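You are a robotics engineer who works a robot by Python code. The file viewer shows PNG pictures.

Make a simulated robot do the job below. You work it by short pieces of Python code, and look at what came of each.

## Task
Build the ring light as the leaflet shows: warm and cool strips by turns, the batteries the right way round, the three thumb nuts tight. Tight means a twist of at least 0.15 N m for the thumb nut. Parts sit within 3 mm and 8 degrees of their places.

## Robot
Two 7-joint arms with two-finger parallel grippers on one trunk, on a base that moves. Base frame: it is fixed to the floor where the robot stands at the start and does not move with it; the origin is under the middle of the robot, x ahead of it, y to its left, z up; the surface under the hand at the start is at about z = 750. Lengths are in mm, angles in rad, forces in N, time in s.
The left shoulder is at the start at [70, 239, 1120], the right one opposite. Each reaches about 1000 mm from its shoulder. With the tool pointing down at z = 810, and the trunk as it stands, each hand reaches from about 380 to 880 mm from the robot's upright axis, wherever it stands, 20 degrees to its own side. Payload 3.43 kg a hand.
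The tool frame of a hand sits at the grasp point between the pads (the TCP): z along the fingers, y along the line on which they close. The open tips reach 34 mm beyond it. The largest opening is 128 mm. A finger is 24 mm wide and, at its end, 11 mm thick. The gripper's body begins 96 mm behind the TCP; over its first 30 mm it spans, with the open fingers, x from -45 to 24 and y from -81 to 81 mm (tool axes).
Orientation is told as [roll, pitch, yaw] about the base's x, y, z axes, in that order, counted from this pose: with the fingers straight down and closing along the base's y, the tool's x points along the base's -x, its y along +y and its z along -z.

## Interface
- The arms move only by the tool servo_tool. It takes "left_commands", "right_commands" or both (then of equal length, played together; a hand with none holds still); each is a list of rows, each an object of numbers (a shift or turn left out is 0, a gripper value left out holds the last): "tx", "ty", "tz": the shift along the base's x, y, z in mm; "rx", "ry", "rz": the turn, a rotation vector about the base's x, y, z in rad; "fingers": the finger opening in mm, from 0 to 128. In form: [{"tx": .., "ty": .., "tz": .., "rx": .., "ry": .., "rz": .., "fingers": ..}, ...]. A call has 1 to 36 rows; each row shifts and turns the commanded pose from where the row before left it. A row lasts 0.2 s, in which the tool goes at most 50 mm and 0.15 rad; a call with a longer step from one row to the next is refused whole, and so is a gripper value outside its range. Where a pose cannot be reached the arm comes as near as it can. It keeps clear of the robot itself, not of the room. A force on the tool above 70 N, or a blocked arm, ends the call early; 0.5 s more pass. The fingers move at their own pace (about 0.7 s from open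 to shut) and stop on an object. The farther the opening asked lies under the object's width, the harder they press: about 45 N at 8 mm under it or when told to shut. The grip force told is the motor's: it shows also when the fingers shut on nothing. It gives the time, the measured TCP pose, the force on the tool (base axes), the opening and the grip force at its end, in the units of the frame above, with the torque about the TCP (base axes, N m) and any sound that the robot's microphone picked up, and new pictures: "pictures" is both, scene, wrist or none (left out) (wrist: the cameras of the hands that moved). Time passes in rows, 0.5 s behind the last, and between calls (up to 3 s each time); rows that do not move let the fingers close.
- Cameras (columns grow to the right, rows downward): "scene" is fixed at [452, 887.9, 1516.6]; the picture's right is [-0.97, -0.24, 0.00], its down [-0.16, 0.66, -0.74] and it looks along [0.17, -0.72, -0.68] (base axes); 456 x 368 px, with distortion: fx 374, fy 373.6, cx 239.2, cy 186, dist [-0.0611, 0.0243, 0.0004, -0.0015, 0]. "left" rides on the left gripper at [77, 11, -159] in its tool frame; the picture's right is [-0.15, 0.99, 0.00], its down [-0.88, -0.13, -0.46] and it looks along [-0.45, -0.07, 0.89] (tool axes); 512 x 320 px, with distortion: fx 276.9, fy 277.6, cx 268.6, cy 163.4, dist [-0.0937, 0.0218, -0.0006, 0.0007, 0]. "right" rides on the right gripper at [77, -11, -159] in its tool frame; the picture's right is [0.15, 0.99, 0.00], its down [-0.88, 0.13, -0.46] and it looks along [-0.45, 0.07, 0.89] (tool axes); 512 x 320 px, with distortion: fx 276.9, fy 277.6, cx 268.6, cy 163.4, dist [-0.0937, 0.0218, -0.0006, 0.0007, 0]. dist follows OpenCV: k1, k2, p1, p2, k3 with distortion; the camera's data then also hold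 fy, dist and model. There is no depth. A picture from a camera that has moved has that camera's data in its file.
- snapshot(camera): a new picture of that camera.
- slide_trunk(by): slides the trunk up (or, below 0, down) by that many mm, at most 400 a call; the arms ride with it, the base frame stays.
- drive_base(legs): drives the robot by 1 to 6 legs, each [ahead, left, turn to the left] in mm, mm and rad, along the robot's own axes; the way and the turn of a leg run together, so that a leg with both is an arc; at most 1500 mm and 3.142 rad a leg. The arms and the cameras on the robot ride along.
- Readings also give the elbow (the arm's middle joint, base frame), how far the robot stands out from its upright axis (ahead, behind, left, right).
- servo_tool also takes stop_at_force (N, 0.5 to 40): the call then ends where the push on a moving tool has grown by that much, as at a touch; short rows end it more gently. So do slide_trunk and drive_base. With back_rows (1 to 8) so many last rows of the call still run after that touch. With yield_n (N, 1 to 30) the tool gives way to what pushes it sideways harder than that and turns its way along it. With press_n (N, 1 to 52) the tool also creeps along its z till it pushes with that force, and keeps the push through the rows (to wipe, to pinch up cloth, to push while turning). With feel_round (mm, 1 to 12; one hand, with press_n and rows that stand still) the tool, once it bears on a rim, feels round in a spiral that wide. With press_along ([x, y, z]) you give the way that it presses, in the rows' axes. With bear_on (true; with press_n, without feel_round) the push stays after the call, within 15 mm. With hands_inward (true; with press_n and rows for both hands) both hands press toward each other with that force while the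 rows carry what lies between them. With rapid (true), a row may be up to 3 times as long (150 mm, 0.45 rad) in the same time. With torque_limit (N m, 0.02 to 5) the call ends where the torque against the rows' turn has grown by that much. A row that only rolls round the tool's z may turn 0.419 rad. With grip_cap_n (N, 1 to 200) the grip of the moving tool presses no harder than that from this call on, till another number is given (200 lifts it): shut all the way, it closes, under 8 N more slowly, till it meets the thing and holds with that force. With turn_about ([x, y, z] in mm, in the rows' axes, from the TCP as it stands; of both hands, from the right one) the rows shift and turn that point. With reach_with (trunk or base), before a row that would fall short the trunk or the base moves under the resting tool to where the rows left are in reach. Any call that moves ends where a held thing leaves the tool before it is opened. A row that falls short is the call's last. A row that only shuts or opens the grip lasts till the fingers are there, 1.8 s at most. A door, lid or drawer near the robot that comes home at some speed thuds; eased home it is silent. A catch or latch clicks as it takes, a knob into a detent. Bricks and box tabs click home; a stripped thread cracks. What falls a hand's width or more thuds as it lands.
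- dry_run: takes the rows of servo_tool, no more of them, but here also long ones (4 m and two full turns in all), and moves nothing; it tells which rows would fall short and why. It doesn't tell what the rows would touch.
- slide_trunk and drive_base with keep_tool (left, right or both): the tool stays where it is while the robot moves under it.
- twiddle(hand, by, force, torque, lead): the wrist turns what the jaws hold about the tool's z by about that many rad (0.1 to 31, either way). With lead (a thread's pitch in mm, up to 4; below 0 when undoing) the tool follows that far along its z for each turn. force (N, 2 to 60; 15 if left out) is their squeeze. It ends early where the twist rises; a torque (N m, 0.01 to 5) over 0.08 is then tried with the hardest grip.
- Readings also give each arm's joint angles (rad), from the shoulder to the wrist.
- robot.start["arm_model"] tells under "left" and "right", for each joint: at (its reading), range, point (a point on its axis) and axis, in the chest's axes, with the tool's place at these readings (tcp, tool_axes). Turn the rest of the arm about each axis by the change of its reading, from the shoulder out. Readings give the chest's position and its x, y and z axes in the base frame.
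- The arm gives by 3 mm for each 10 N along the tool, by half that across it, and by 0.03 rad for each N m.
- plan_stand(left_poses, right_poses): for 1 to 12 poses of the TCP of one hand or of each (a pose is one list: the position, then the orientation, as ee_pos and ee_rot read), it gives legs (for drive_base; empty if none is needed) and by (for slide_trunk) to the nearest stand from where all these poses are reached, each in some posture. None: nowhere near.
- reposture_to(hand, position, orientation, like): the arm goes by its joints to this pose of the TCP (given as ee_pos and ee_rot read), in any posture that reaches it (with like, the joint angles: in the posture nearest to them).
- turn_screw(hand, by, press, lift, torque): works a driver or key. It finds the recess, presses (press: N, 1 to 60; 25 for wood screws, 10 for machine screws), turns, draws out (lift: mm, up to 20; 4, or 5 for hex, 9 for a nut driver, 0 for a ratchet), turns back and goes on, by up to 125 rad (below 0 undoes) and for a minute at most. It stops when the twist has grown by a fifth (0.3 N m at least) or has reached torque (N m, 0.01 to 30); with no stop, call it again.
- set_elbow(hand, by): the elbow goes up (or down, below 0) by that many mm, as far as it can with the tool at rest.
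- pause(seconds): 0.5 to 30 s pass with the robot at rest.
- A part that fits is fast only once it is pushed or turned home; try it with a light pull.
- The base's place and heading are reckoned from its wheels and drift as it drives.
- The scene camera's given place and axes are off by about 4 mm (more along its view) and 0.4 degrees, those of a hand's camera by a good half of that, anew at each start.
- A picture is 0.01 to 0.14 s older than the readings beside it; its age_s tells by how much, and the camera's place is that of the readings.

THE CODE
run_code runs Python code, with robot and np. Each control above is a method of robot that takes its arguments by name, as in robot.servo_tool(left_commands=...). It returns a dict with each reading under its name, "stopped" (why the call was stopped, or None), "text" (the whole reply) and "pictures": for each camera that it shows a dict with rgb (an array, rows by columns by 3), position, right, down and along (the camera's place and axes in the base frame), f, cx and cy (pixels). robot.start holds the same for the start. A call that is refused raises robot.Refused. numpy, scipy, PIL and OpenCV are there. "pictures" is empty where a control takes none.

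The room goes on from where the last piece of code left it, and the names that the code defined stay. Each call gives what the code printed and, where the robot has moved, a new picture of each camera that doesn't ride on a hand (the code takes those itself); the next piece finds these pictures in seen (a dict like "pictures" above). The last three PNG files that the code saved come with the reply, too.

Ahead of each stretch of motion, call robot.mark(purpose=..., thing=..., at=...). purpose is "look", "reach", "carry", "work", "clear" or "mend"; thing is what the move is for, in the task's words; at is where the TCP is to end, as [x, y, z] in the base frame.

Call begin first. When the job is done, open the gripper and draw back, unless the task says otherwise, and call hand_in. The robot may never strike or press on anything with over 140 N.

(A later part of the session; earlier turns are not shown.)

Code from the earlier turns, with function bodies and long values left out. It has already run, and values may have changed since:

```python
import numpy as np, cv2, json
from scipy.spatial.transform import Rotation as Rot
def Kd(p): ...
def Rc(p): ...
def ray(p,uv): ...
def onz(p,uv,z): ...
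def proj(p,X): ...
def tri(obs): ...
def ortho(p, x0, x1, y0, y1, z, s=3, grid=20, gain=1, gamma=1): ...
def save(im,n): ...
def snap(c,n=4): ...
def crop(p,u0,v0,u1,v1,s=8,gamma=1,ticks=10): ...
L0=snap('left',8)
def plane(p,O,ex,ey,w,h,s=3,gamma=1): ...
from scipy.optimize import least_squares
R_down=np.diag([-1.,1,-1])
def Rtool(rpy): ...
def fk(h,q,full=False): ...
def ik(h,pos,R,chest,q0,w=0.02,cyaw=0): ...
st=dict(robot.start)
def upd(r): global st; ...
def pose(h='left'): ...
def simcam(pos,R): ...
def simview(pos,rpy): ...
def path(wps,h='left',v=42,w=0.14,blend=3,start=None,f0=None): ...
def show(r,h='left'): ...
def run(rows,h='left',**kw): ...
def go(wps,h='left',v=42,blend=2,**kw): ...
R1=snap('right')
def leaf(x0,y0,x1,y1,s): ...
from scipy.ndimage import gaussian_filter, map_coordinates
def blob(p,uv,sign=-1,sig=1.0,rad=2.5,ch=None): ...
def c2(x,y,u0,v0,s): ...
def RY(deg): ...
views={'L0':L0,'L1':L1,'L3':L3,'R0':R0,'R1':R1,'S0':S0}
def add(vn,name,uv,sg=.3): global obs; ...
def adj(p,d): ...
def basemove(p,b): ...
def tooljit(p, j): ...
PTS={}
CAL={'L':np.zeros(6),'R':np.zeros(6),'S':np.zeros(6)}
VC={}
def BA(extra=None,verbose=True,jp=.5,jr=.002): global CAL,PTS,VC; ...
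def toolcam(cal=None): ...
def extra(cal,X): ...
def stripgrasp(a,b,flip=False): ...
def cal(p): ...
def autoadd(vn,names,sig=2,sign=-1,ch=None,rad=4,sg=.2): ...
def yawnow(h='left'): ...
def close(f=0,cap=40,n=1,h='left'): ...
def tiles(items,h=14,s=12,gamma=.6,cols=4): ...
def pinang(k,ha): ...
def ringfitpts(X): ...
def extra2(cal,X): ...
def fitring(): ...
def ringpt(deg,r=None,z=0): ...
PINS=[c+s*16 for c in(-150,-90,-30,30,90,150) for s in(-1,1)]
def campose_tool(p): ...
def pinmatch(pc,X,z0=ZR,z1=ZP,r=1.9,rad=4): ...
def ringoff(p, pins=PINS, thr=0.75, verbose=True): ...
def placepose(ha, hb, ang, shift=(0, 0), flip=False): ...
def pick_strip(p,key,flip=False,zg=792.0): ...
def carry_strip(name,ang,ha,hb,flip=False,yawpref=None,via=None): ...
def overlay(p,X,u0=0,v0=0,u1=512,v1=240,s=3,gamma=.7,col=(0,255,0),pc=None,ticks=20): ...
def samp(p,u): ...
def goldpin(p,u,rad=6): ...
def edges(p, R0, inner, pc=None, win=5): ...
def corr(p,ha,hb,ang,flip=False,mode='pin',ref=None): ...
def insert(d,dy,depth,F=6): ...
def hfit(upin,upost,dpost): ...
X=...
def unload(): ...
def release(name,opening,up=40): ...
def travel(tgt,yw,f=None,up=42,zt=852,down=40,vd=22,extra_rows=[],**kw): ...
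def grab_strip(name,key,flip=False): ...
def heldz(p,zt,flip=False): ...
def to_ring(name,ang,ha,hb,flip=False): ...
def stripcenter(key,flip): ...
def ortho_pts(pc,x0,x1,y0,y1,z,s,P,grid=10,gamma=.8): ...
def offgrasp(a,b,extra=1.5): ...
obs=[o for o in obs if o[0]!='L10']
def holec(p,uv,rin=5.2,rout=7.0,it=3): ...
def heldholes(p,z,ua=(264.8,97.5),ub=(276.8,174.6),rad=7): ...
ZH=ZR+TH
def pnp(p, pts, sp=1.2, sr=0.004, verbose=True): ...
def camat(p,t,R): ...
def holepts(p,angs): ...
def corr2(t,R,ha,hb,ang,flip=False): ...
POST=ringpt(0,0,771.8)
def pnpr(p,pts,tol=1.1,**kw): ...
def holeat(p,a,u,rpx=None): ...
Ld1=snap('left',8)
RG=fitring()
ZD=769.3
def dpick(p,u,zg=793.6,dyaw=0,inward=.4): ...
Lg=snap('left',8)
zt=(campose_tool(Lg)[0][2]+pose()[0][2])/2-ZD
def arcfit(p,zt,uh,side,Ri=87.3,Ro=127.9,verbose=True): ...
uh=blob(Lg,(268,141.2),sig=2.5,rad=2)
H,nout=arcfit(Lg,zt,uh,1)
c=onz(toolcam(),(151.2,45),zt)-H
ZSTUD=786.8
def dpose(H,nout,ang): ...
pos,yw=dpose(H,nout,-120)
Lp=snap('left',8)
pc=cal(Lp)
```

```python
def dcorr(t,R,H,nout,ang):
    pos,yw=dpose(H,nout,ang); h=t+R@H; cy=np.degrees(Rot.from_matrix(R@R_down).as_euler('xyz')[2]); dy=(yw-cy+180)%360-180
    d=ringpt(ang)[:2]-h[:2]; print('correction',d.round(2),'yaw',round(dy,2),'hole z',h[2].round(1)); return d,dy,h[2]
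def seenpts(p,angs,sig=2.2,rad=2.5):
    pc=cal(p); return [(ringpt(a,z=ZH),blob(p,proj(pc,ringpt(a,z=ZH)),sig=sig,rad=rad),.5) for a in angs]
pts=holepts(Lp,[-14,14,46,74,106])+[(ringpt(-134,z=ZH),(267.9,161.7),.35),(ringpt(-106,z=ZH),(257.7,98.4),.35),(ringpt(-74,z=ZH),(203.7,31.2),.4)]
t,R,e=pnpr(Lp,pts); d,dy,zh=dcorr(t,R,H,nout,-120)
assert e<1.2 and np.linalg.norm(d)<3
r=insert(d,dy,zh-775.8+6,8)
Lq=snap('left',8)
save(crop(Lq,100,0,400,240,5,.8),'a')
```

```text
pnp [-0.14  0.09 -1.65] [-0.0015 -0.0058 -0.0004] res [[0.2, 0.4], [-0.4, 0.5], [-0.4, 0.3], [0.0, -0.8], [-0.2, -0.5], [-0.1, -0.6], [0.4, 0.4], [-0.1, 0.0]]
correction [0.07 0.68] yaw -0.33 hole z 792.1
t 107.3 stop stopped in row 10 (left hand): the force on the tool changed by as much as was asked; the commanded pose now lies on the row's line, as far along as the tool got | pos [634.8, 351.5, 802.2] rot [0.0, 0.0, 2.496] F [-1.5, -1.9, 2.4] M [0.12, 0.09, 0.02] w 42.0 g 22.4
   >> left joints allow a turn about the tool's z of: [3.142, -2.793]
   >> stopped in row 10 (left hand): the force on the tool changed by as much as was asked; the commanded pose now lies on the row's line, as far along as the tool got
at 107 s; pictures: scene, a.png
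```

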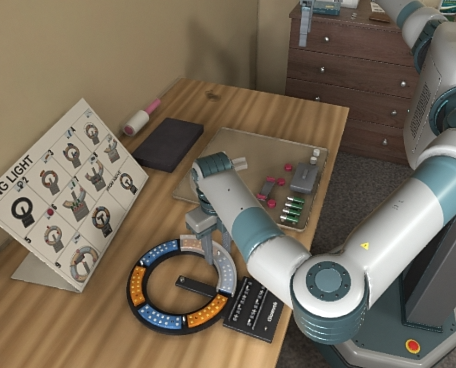

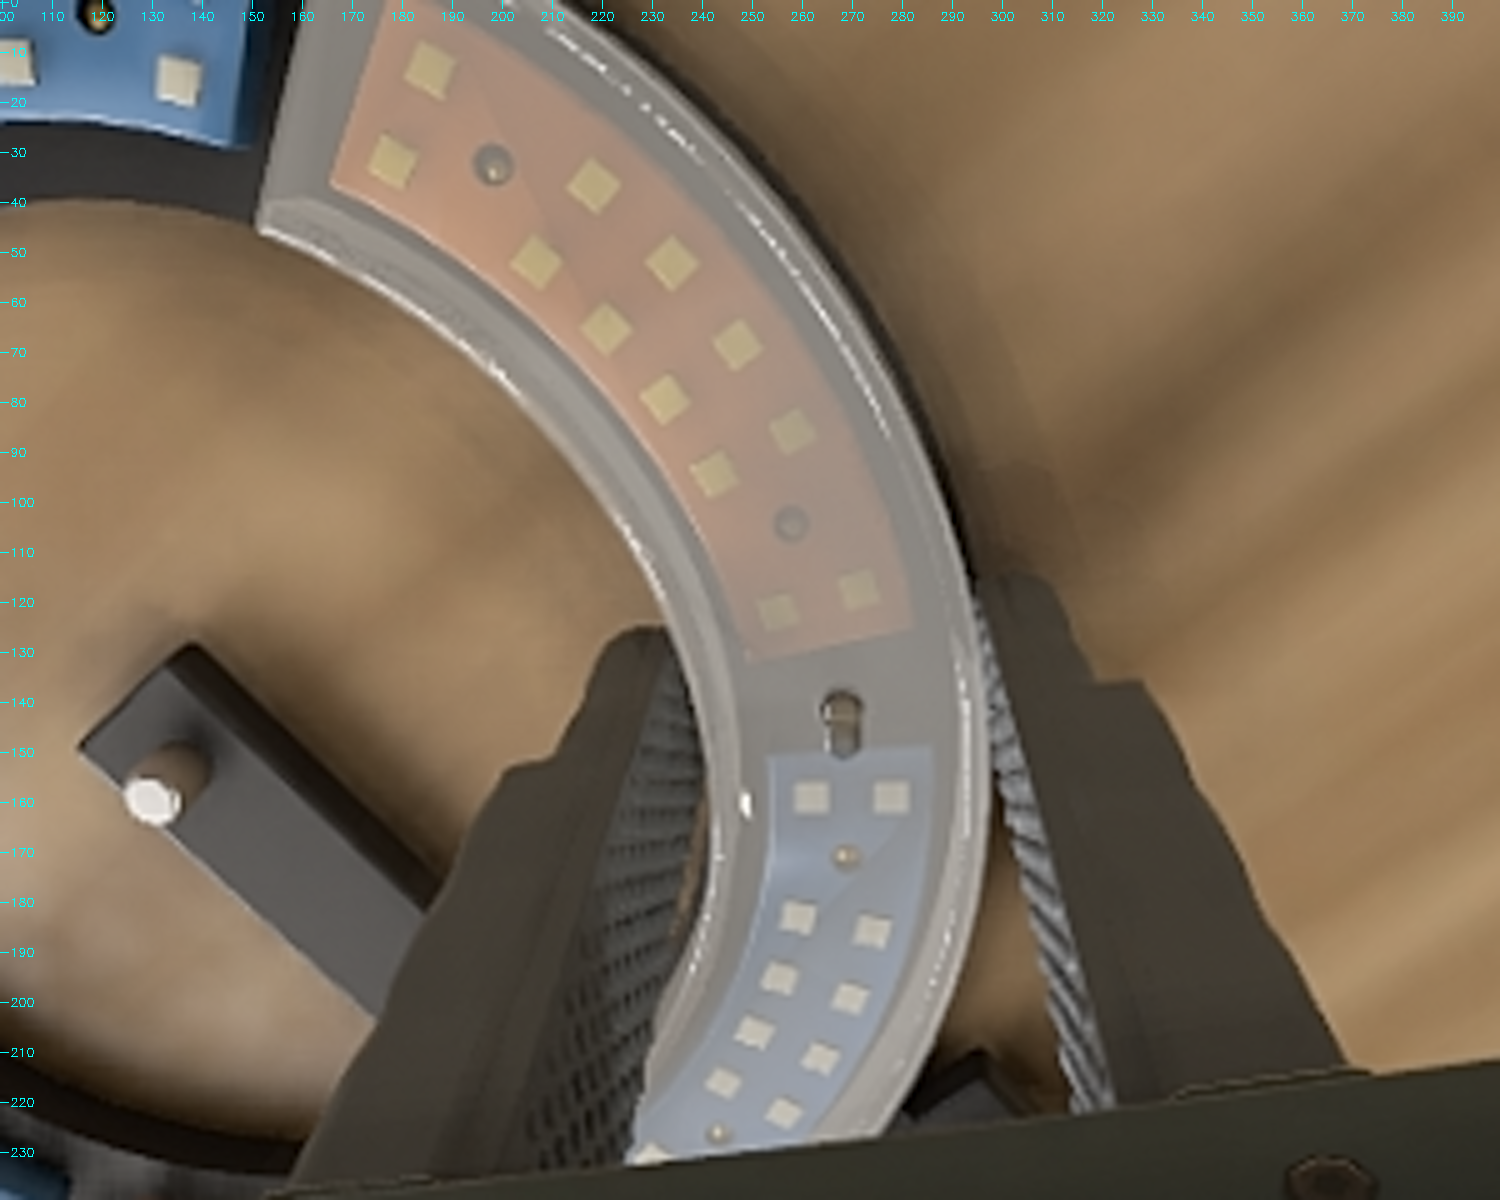

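```python
pts=holepts(Lq,[-14,14,46,74])+[(ringpt(-134,z=ZH),(268.8,171.0),.35),(ringpt(-106,z=ZH),(257.8,104.4),.35),(ringpt(-74,z=ZH),(198.3,32.4),.35)]
t,R,e=pnpr(Lq,pts); dcorr(t,R,H,nout,-120)
pc=camat(Lq,t,R); hz=(t+R@H)[2]+.7
X=onz(pc,(151.2,45),hz); print('corner radius',np.linalg.norm(X[:2]-RG[:2]),'angle',np.degrees(np.arctan2(*(X[:2]-RG[:2])[::-1])-RG[2]))
release('diffuser 1',54)
robot.mark(purpose='reach',thing='diffuser 2',at=[715,54,794])
travel([714.8,54.2,814],84,up=45,zt=862,down=25)
Ld2=snap('left',8); views['L14']=Ld2
save(overlay(Ld2,[PTS['d2'],PTS['d3']],gamma=1.1),'a')
```

```text
code40:6: RuntimeWarning: divide by zero encountered in divide
  bg=np.median(im[(rr>rin)&(rr<rout)],0); c=np.argmax(bg); al=np.clip(((bg[c]-im[...,c])/bg[c]-.12)/.25,0,1)*(rr<rin)
code40:6: RuntimeWarning: invalid value encountered in divide
  bg=np.median(im[(rr>rin)&(rr<rout)],0); c=np.argmax(bg); al=np.clip(((bg[c]-im[...,c])/bg[c]-.12)/.25,0,1)*(rr<rin)
Traceback (most recent call last):
  File "code56", line 3, in <module>
    t,R,e=pnpr(Lq,pts); dcorr(t,R,H,nout,-120)
          ~~~~^^^^^^^^
  File "code44", line 5, in pnpr
    t,R=pnp(p,pts,verbose=False,**kw); pc=camat(p,t,R); e=np.array([np.linalg.norm(proj(pc,a)-b) for a,b,_ in pts])
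        ~~~^^^^^^^^^^^^^^^^^^^^^^^^^^
  File "code41", line 10, in pnp
    s=least_squares(lambda x:np.r_[(res(x)/S).ravel(),x[:3]/sp,x[3:]/sr],np.zeros(6),x_scale=[1,1,1,.004,.004,.004])
ValueError: Residuals are not finite in the initial point.
at 107 s; pictures: none, as the robot has not moved
```

```python
_holepts=holepts
def holepts(p,angs):
    pc=cal(p); ok=[a for a in angs if 9<proj(pc,ringpt(a,z=ZH))[0]<503 and 7<proj(pc,ringpt(a,z=ZH))[1]<240]
    return [x for x in _holepts(p,ok) if np.isfinite(x[1]).all()]
pts=holepts(Lq,[-14,14,46,74])+[(ringpt(-134,z=ZH),(268.8,171.0),.35),(ringpt(-106,z=ZH),(257.8,104.4),.35),(ringpt(-74,z=ZH),(198.3,32.4),.35)]
t,R,e=pnpr(Lq,pts); d,dy,zh=dcorr(t,R,H,nout,-120)
pc=camat(Lq,t,R); hz=zh+.7
X=onz(pc,(151.2,45),hz); print('corner radius',np.linalg.norm(X[:2]-RG[:2]),'angle',np.degrees(np.arctan2(*(X[:2]-RG[:2])[::-1])-RG[2]))
assert abs(dy)<.8
release('diffuser 1',54)
robot.mark(purpose='reach',thing='diffuser 2',at=[715,54,794])
travel([714.8,54.2,814],84,up=45,zt=862,down=25)
Ld2=snap('left',8); views['L14']=Ld2
save(overlay(Ld2,[PTS['d2'],PTS['d3']],gamma=1.1),'a')
```

```text
pnp [ 0.53  0.77 -0.32] [-0.0011 -0.0042 -0.0011] res [[-0.3, 0.5], [-0.4, -0.7], [0.2, -0.4], [0.2, 0.3], [-0.1, 0.1]]
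correction [-0.43  0.27] yaw 0.17 hole z 775.8
corner radius 88.0424925097894 angle -61.153392627095926
t 108.0 stop None | pos [635.7, 351.7, 800.9] rot [0.009, -0.008, 2.498] F [-0.5, -0.5, 0.1] M [0.01, 0.05, 0.01] w 54.1 g 0.0
   >> left joints allow a turn about the tool's z of: [3.142, -2.793]
t 111.0 stop None | pos [713.6, 52.3, 816.9] rot [-0.002, 0.008, 1.468] F [-0.3, -0.1, 0.6] M [0.01, 0.02, 0.03] w 54.1 g 0.1
   >> left joints allow a turn about the tool's z of: [2.443, -3.665]
at 111 s; pictures: scene, a.png
```

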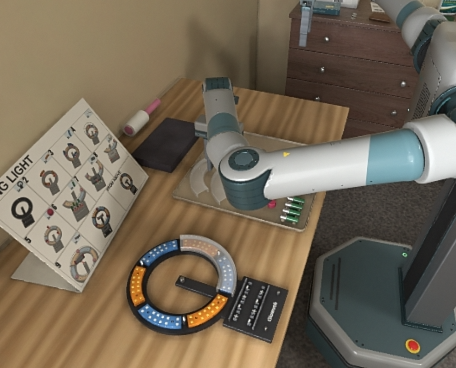

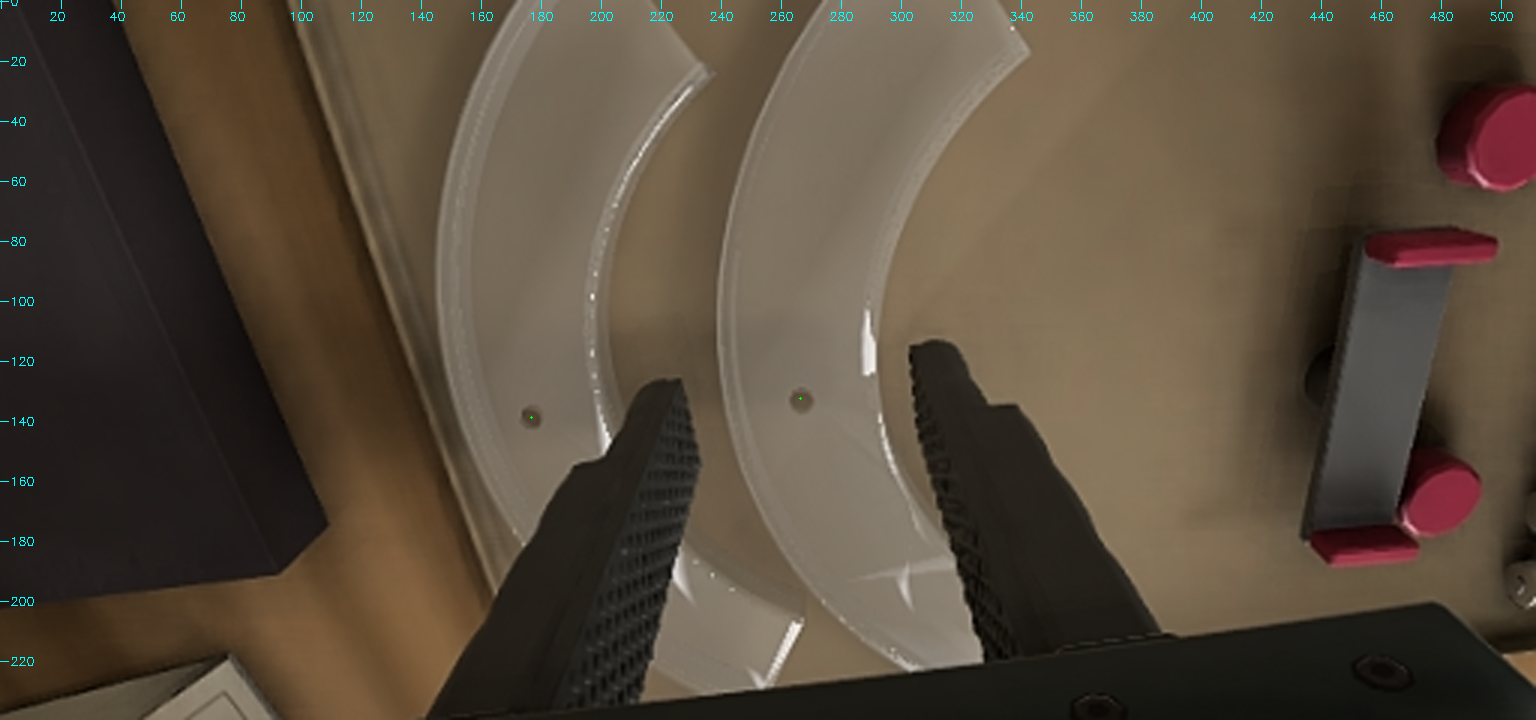

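```python
for k,u in {'d2':(266.7,133),'d3':(176.7,139)}.items(): add('L14',k,blob(Ld2,u,sig=2.3,rad=2),.3)
dpick(Ld2,blob(Ld2,(266.7,133),sig=2.3,rad=2))
Lg=snap('left',8); zt=(campose_tool(Lg)[0][2]+pose()[0][2])/2-ZD; print(zt)
uh=blob(Lg,(268,142),sig=2.5,rad=7); H,nout=arcfit(Lg,zt,uh,-1); print(uh)
save(crop(Lg,130,0,430,240,5,1.1),'a'); Lg2=Lg
assert 40<st['left_grip_width']<44 and np.abs(H[:2]).max()<4
pos,yw=dpose(H,nout,0); print(pos,yw)
robot.mark(purpose='carry',thing='diffuser 2',at=[*pos,801])
travel([*pos,ZSTUD+zt+6],yw,up=50,zt=862,down=30,vd=18)
Lp=snap('left',8); pc=cal(Lp)
save(overlay(Lp,[ringpt(a,z=z) for a in PINS for z in(ZH,)]+[ringpt(a,z=786.5) for a in (0,120,-120)]+[POST]),'b')
save(crop(Lp,230,90,310,180,12,.8),'c')
```

```text
pick [0.49 1.88] -22.8
t 113.0 stop None | pos [714.9, 53.7, 791.7] rot [-0.001, 0.006, 1.467] F [-0.7, 0.1, -0.1] M [0.0, 0.03, 0.02] w 42.4 g 21.8
   >> left joints allow a turn about the tool's z of: [2.443, -3.665]
22.605755588702323
hole [-0.88 -0.79 22.61] turn 0.54 width+ 0.02 rms 0.06 34
[265.8 143.5]
[804.39553194 422.81055125] 83.43379163813853
t 116.6 stop None | pos [803.4, 423.9, 815.2] rot [0.001, -0.003, 1.458] F [0.3, 0.2, -0.3] M [0.0, 0.02, 0.02] w 41.8 g 21.9
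   >> left joints allow a turn about the tool's z of: [1.571, -4.363]
at 117 s; pictures: scene, a.png, b.png, c.png
```

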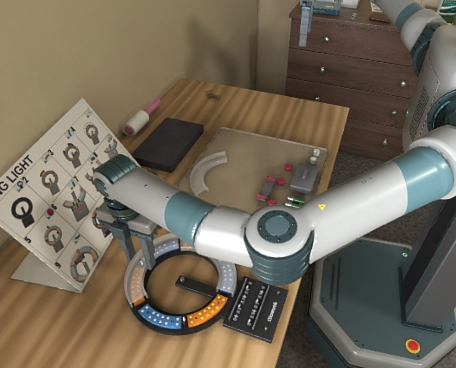

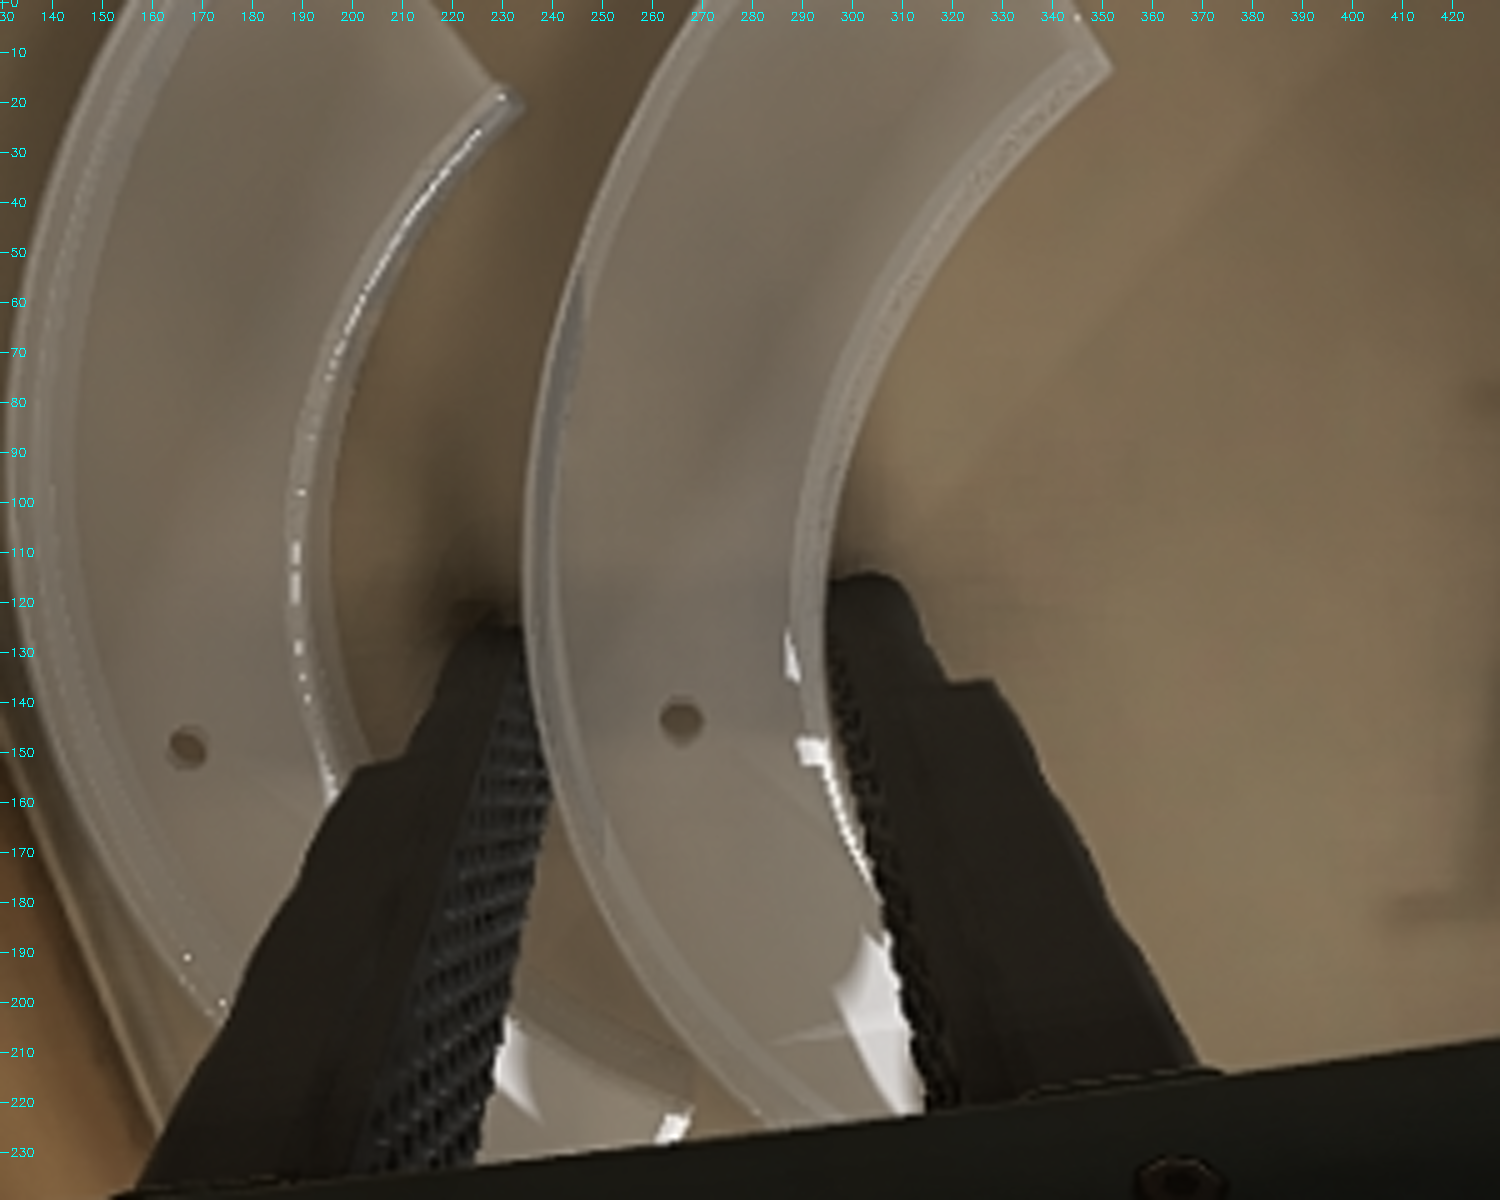

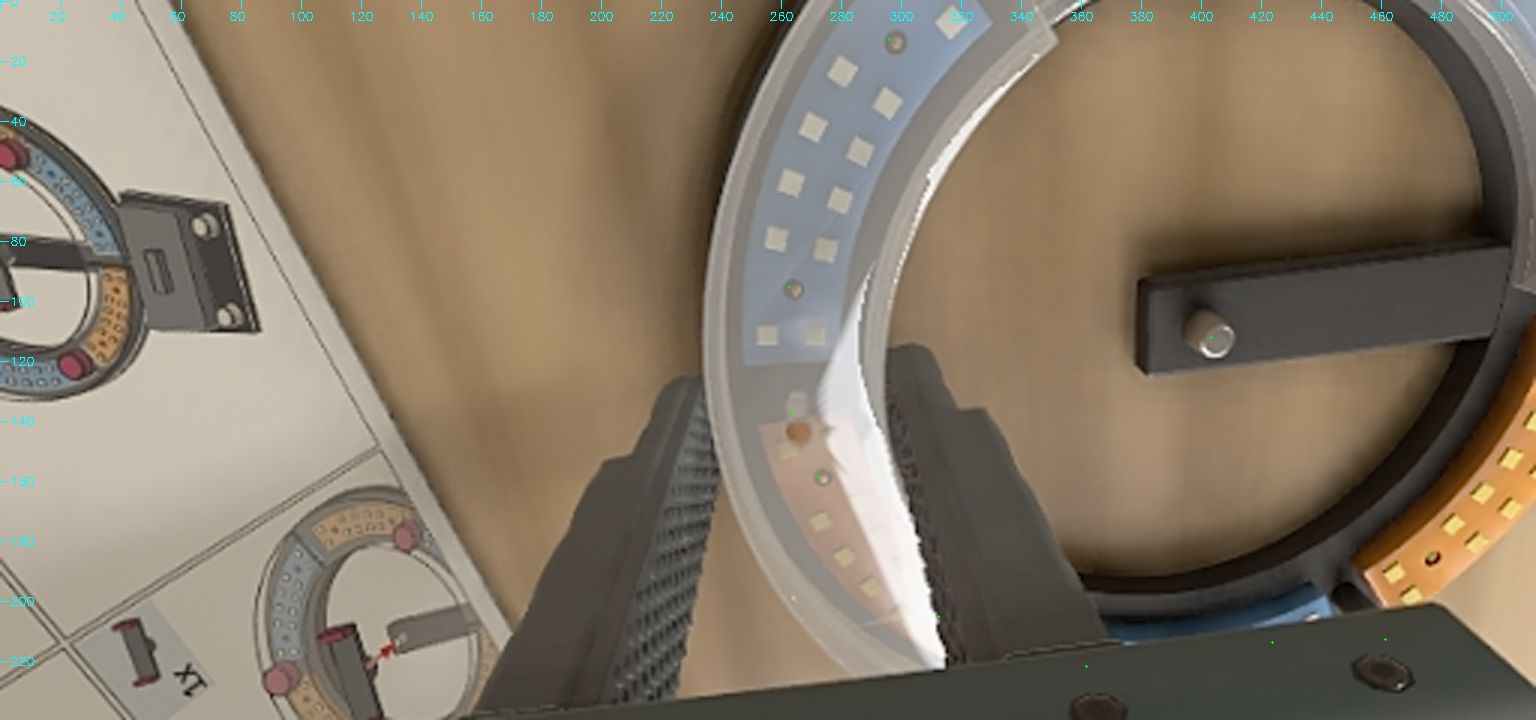

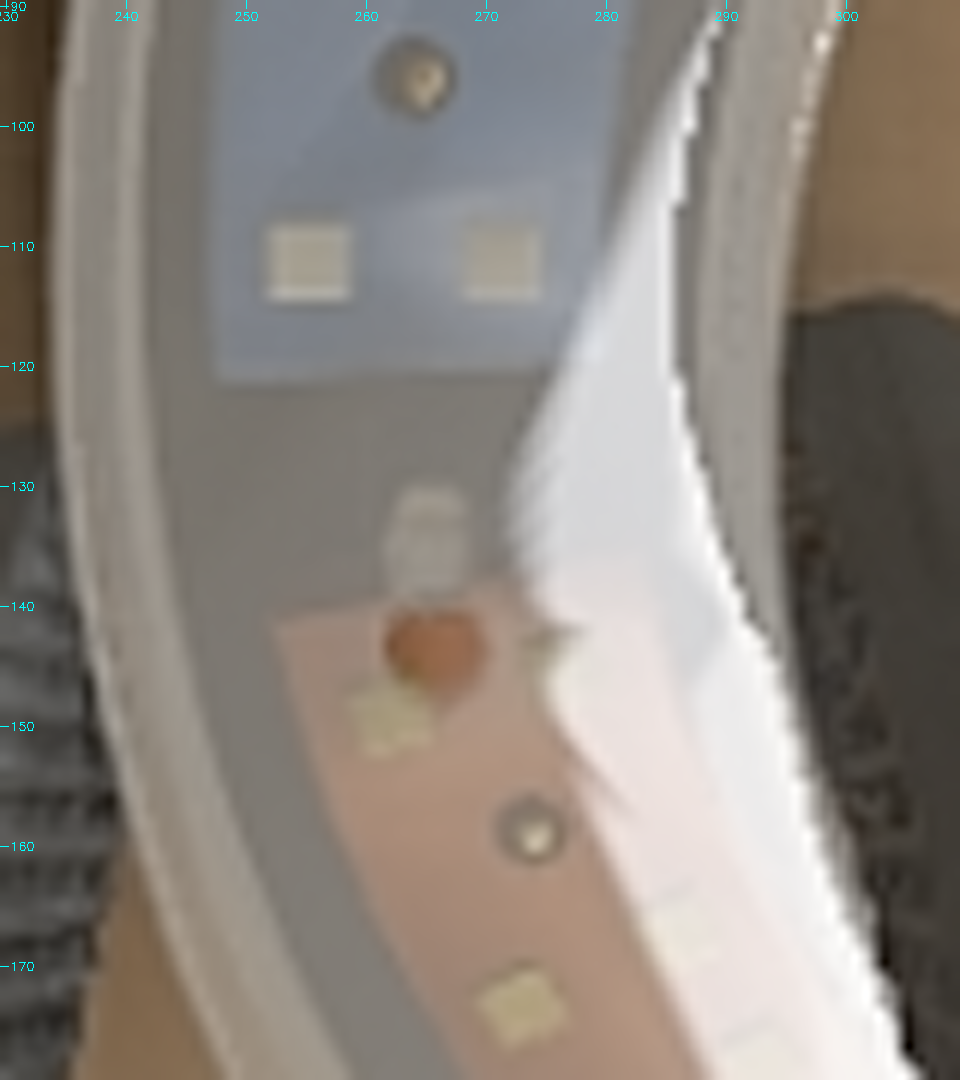

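```python
pts=holepts(Lp,[134])+[(ringpt(-14,z=ZH),(264.0,95.9),.35),(ringpt(14,z=ZH),(273.8,158.7),.35),(ringpt(-46,z=ZH),(298.0,13.7),.4),(POST,(405.2,113.2),.7)]
t,R,e=pnpr(Lp,pts); d,dy,zh=dcorr(t,R,H,nout,0)
assert e<1.2 and np.linalg.norm(d)<3.5
r=insert(d,dy,zh-775.8+6,8)
Lq=snap('left',8)
save(crop(Lq,180,0,480,240,5,.8),'a')
```

```text
pnp [ 0.82 -0.69 -0.25] [-0.0018 -0.0038  0.0016] res [[-0.1, -0.4], [0.4, 0.0], [-0.4, 0.3], [-0.0, -0.2], [-0.1, 0.0]]
correction [ 0.4  -1.71] yaw -0.23 hole z 793.2
t 119.1 stop stopped in row 10 (left hand): the force on the tool changed by as much as was asked; the commanded pose now lies on the row's line, as far along as the tool got | pos [805.0, 422.1, 800.4] rot [0.001, -0.003, 1.448] F [-0.8, 0.5, 1.3] M [0.0, -0.02, -0.01] w 41.8 g 21.3
   >> left joints allow a turn about the tool's z of: [1.571, -4.363]
   >> stopped in row 10 (left hand): the force on the tool changed by as much as was asked; the commanded pose now lies on the row's line, as far along as the tool got
at 119 s; pictures: scene, a.png
```

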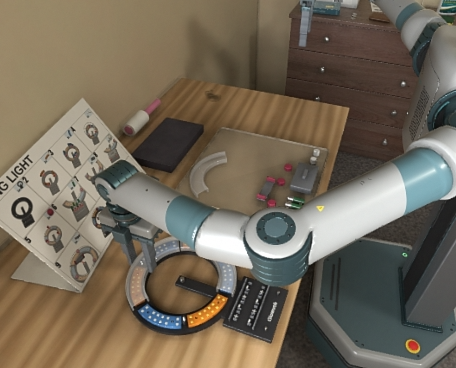

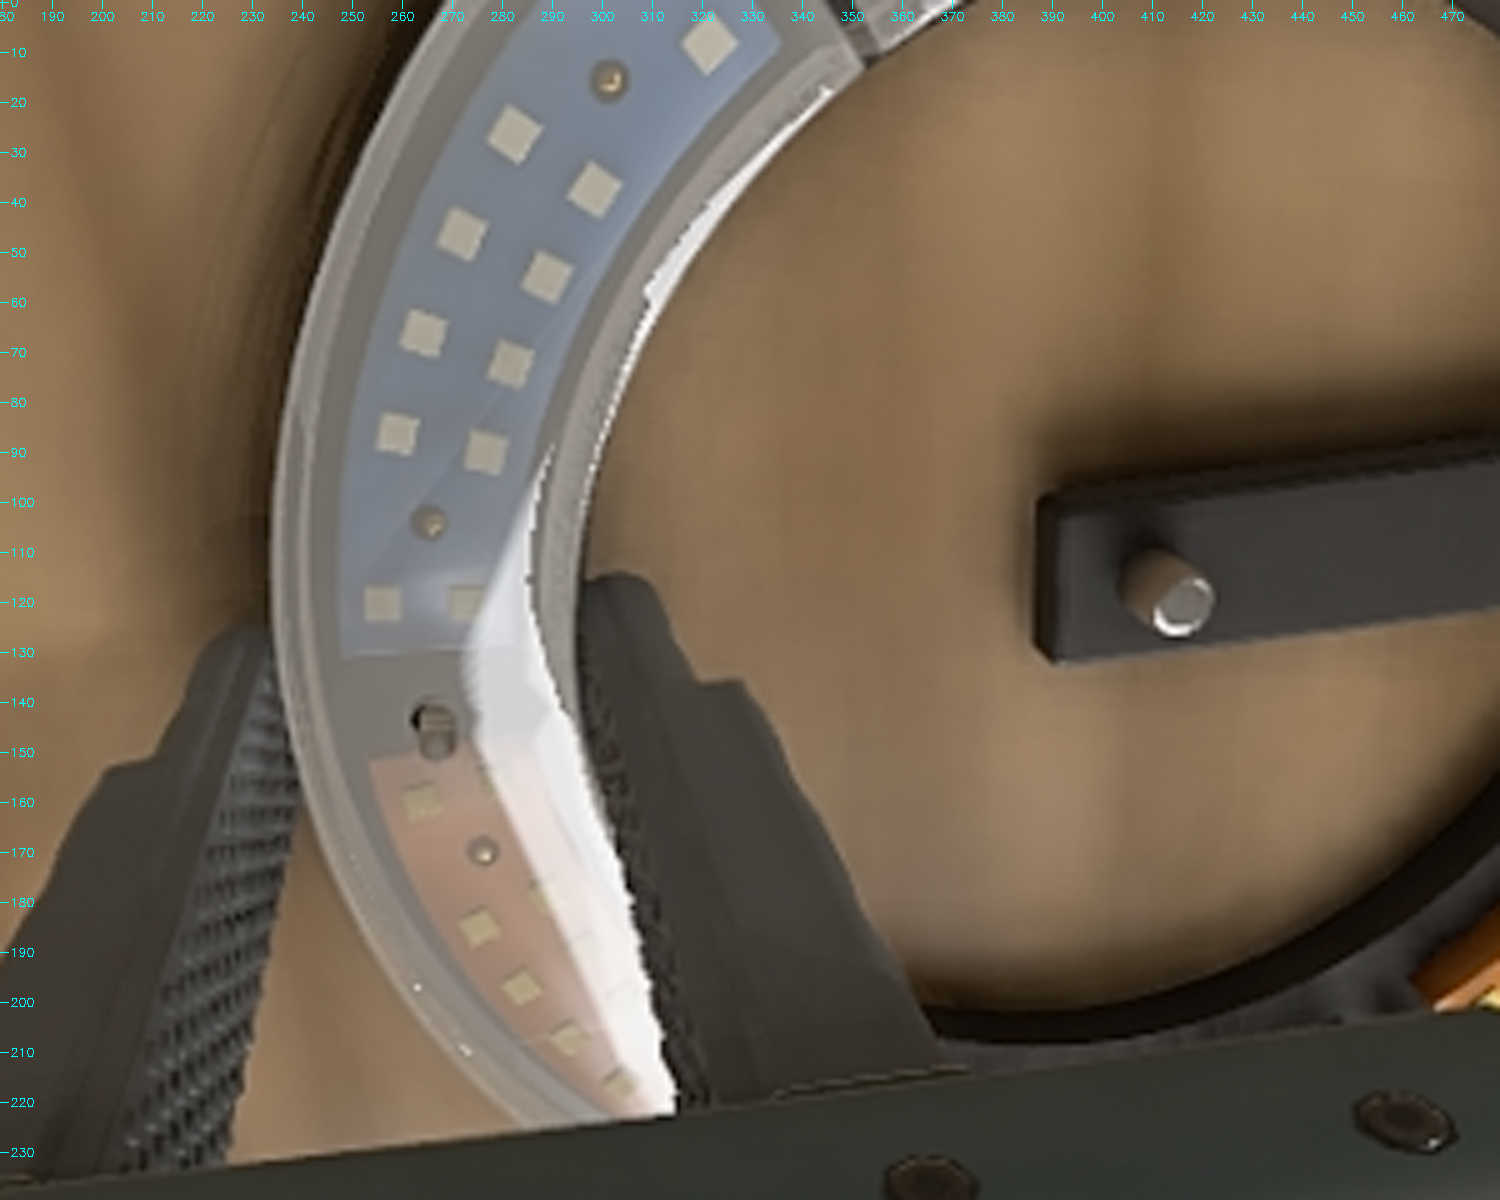

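```python
pts=[(ringpt(-14,z=ZH),(265.2,104.0),.35),(ringpt(14,z=ZH),(276.2,169.8),.35),(ringpt(-46,z=ZH),(301.4,15.7),.4),(POST,(416.0,120.6),.6)]
t,R,e=pnpr(Lq,pts); d,dy,zh=dcorr(t,R,H,nout,0)
assert abs(dy)<.8 and zh<778.3
release('diffuser 2',51)
La=snap('left',6)
robot.mark(purpose='reach',thing='diffuser 3',at=[785,41,796])
travel([785.2,41,813],84,up=45,zt=858,down=25)
Ld3=snap('left',8); views['L15']=Ld3
save(np.hstack([crop(Lq,245,125,290,180,12,.8),crop(La,245,125,290,180,12,.8)]),'b')
save(overlay(Ld3,[PTS['d3']],gamma=1.1),'a')
```

```text
pnp [ 0.43 -0.22 -0.49] [ 0.0005 -0.0013  0.0012] res [[0.5, -0.0], [-0.2, 0.1], [-0.3, -0.1], [-0.2, -0.1]]
correction [-0.54  0.47] yaw 0.42 hole z 777.8
t 119.7 stop None | pos [804.6, 422.1, 797.3] rot [0.001, -0.003, 1.448] F [0.3, -0.1, 0.4] M [-0.02, -0.01, 0.0] w 51.0 g 0.2
   >> left joints allow a turn about the tool's z of: [1.571, -4.363]
t 123.1 stop None | pos [786.0, 38.3, 814.5] rot [-0.001, -0.003, 1.468] F [0.9, 0.6, 0.1] M [-0.01, 0.0, 0.06] w 51.0 g 0.0
   >> left joints allow a turn about the tool's z of: [2.269, -3.84]
at 123 s; pictures: scene, b.png, a.png
```

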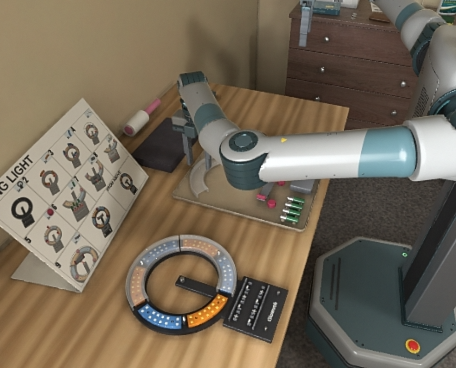

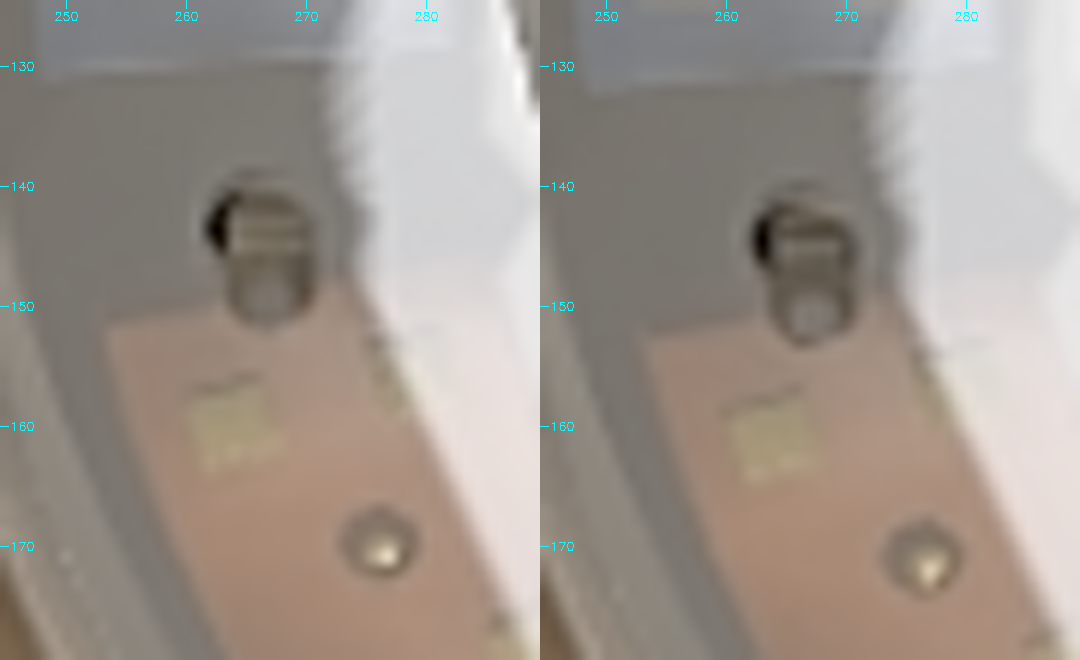

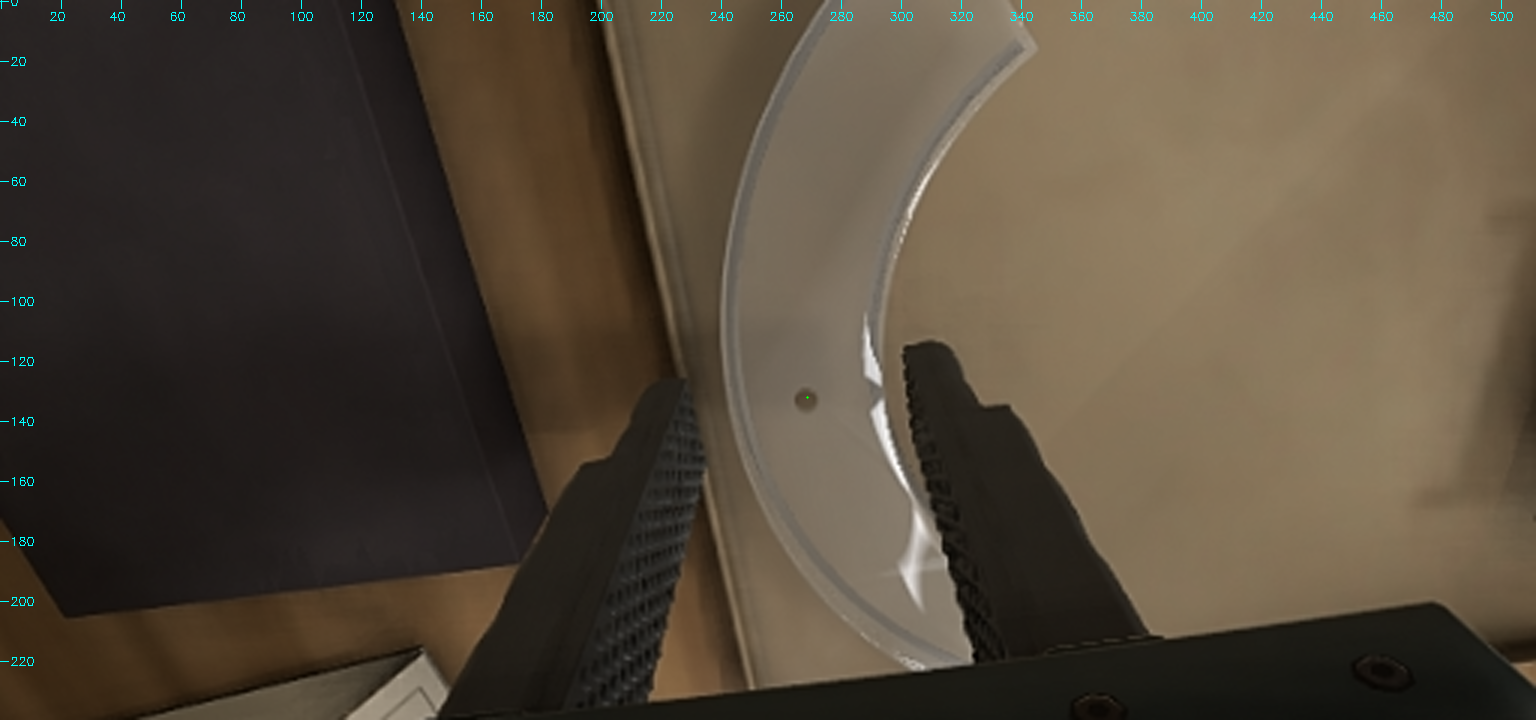

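```python
for z in (752,756,760,764,768):
    a=onz(VC['L13'],[(492.5,0),(478.5,100),(461.5,200)],z); b=onz(cal(Ld3),[(202.5,0),(222.5,100),(243.5,200)],z)
    print(z,np.polyval(np.polyfit(a[:,1],a[:,0],1),40).round(1),np.polyval(np.polyfit(b[:,1],b[:,0],1),40).round(1))
```

```text
752 824.2 819.8
756 821.1 818.9
760 818.1 818.1
764 815.1 817.3
768 812.1 816.5
at 123 s; pictures: none, as the robot has not moved
```

```python
dpick(Ld3,blob(Ld3,(268.4,133),sig=2.3,rad=2),zg=796.8)
Lg=snap('left',8); zt=(campose_tool(Lg)[0][2]+pose()[0][2])/2-ZD; print(zt)
uh=blob(Lg,(267,141),sig=2.5,rad=7); H,nout=arcfit(Lg,zt,uh,-1); print(uh)
save(crop(Lg,130,0,430,240,5,1.1),'a'); Lg3=Lg
assert 40<st['left_grip_width']<44 and np.abs(H[:2]).max()<4 and abs(st['left_force'][2])<4
pos,yw=dpose(H,nout,120); print(pos,yw)
robot.mark(purpose='carry',thing='diffuser 3',at=[*pos,803])
travel([*pos,ZSTUD+zt+6.5],yw,up=50,zt=866,down=30,vd=18)
Lp=snap('left',8); pc=cal(Lp)
save(overlay(Lp,[ringpt(a,z=z) for a in PINS for z in(ZH,)]+[ringpt(a,z=786.5) for a in (0,120,-120)]+[POST]),'b')
save(np.hstack([crop(Lp,235,85,305,175,11,.8),crop(Lp,285,0,355,90,11,.8)]),'c')
```

```text
pick [-1.    1.65] -17.3
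t 124.8 stop None | pos [785.4, 40.7, 797.5] rot [0.0, 0.002, 1.468] F [0.4, -0.8, 0.6] M [0.04, -0.01, -0.03] w 42.2 g 21.0
   >> left joints allow a turn about the tool's z of: [2.269, -3.84]
28.12686231040334
hole [ 0.67 -0.67 28.13] turn 0.6 width+ 0.05 rms 0.15 34
[265.7 138.5]
[656.3198866  535.14213692] 203.49079751470043
t 130.0 stop None | pos [657.1, 538.4, 822.3] rot [-0.007, -0.002, -2.731] F [-0.7, -0.9, 0.0] M [0.02, 0.0, 0.01] w 42.0 g 20.8
   >> left joints allow a turn about the tool's z of: [3.665, -2.094]
at 130 s; pictures: scene, a.png, b.png, c.png
```

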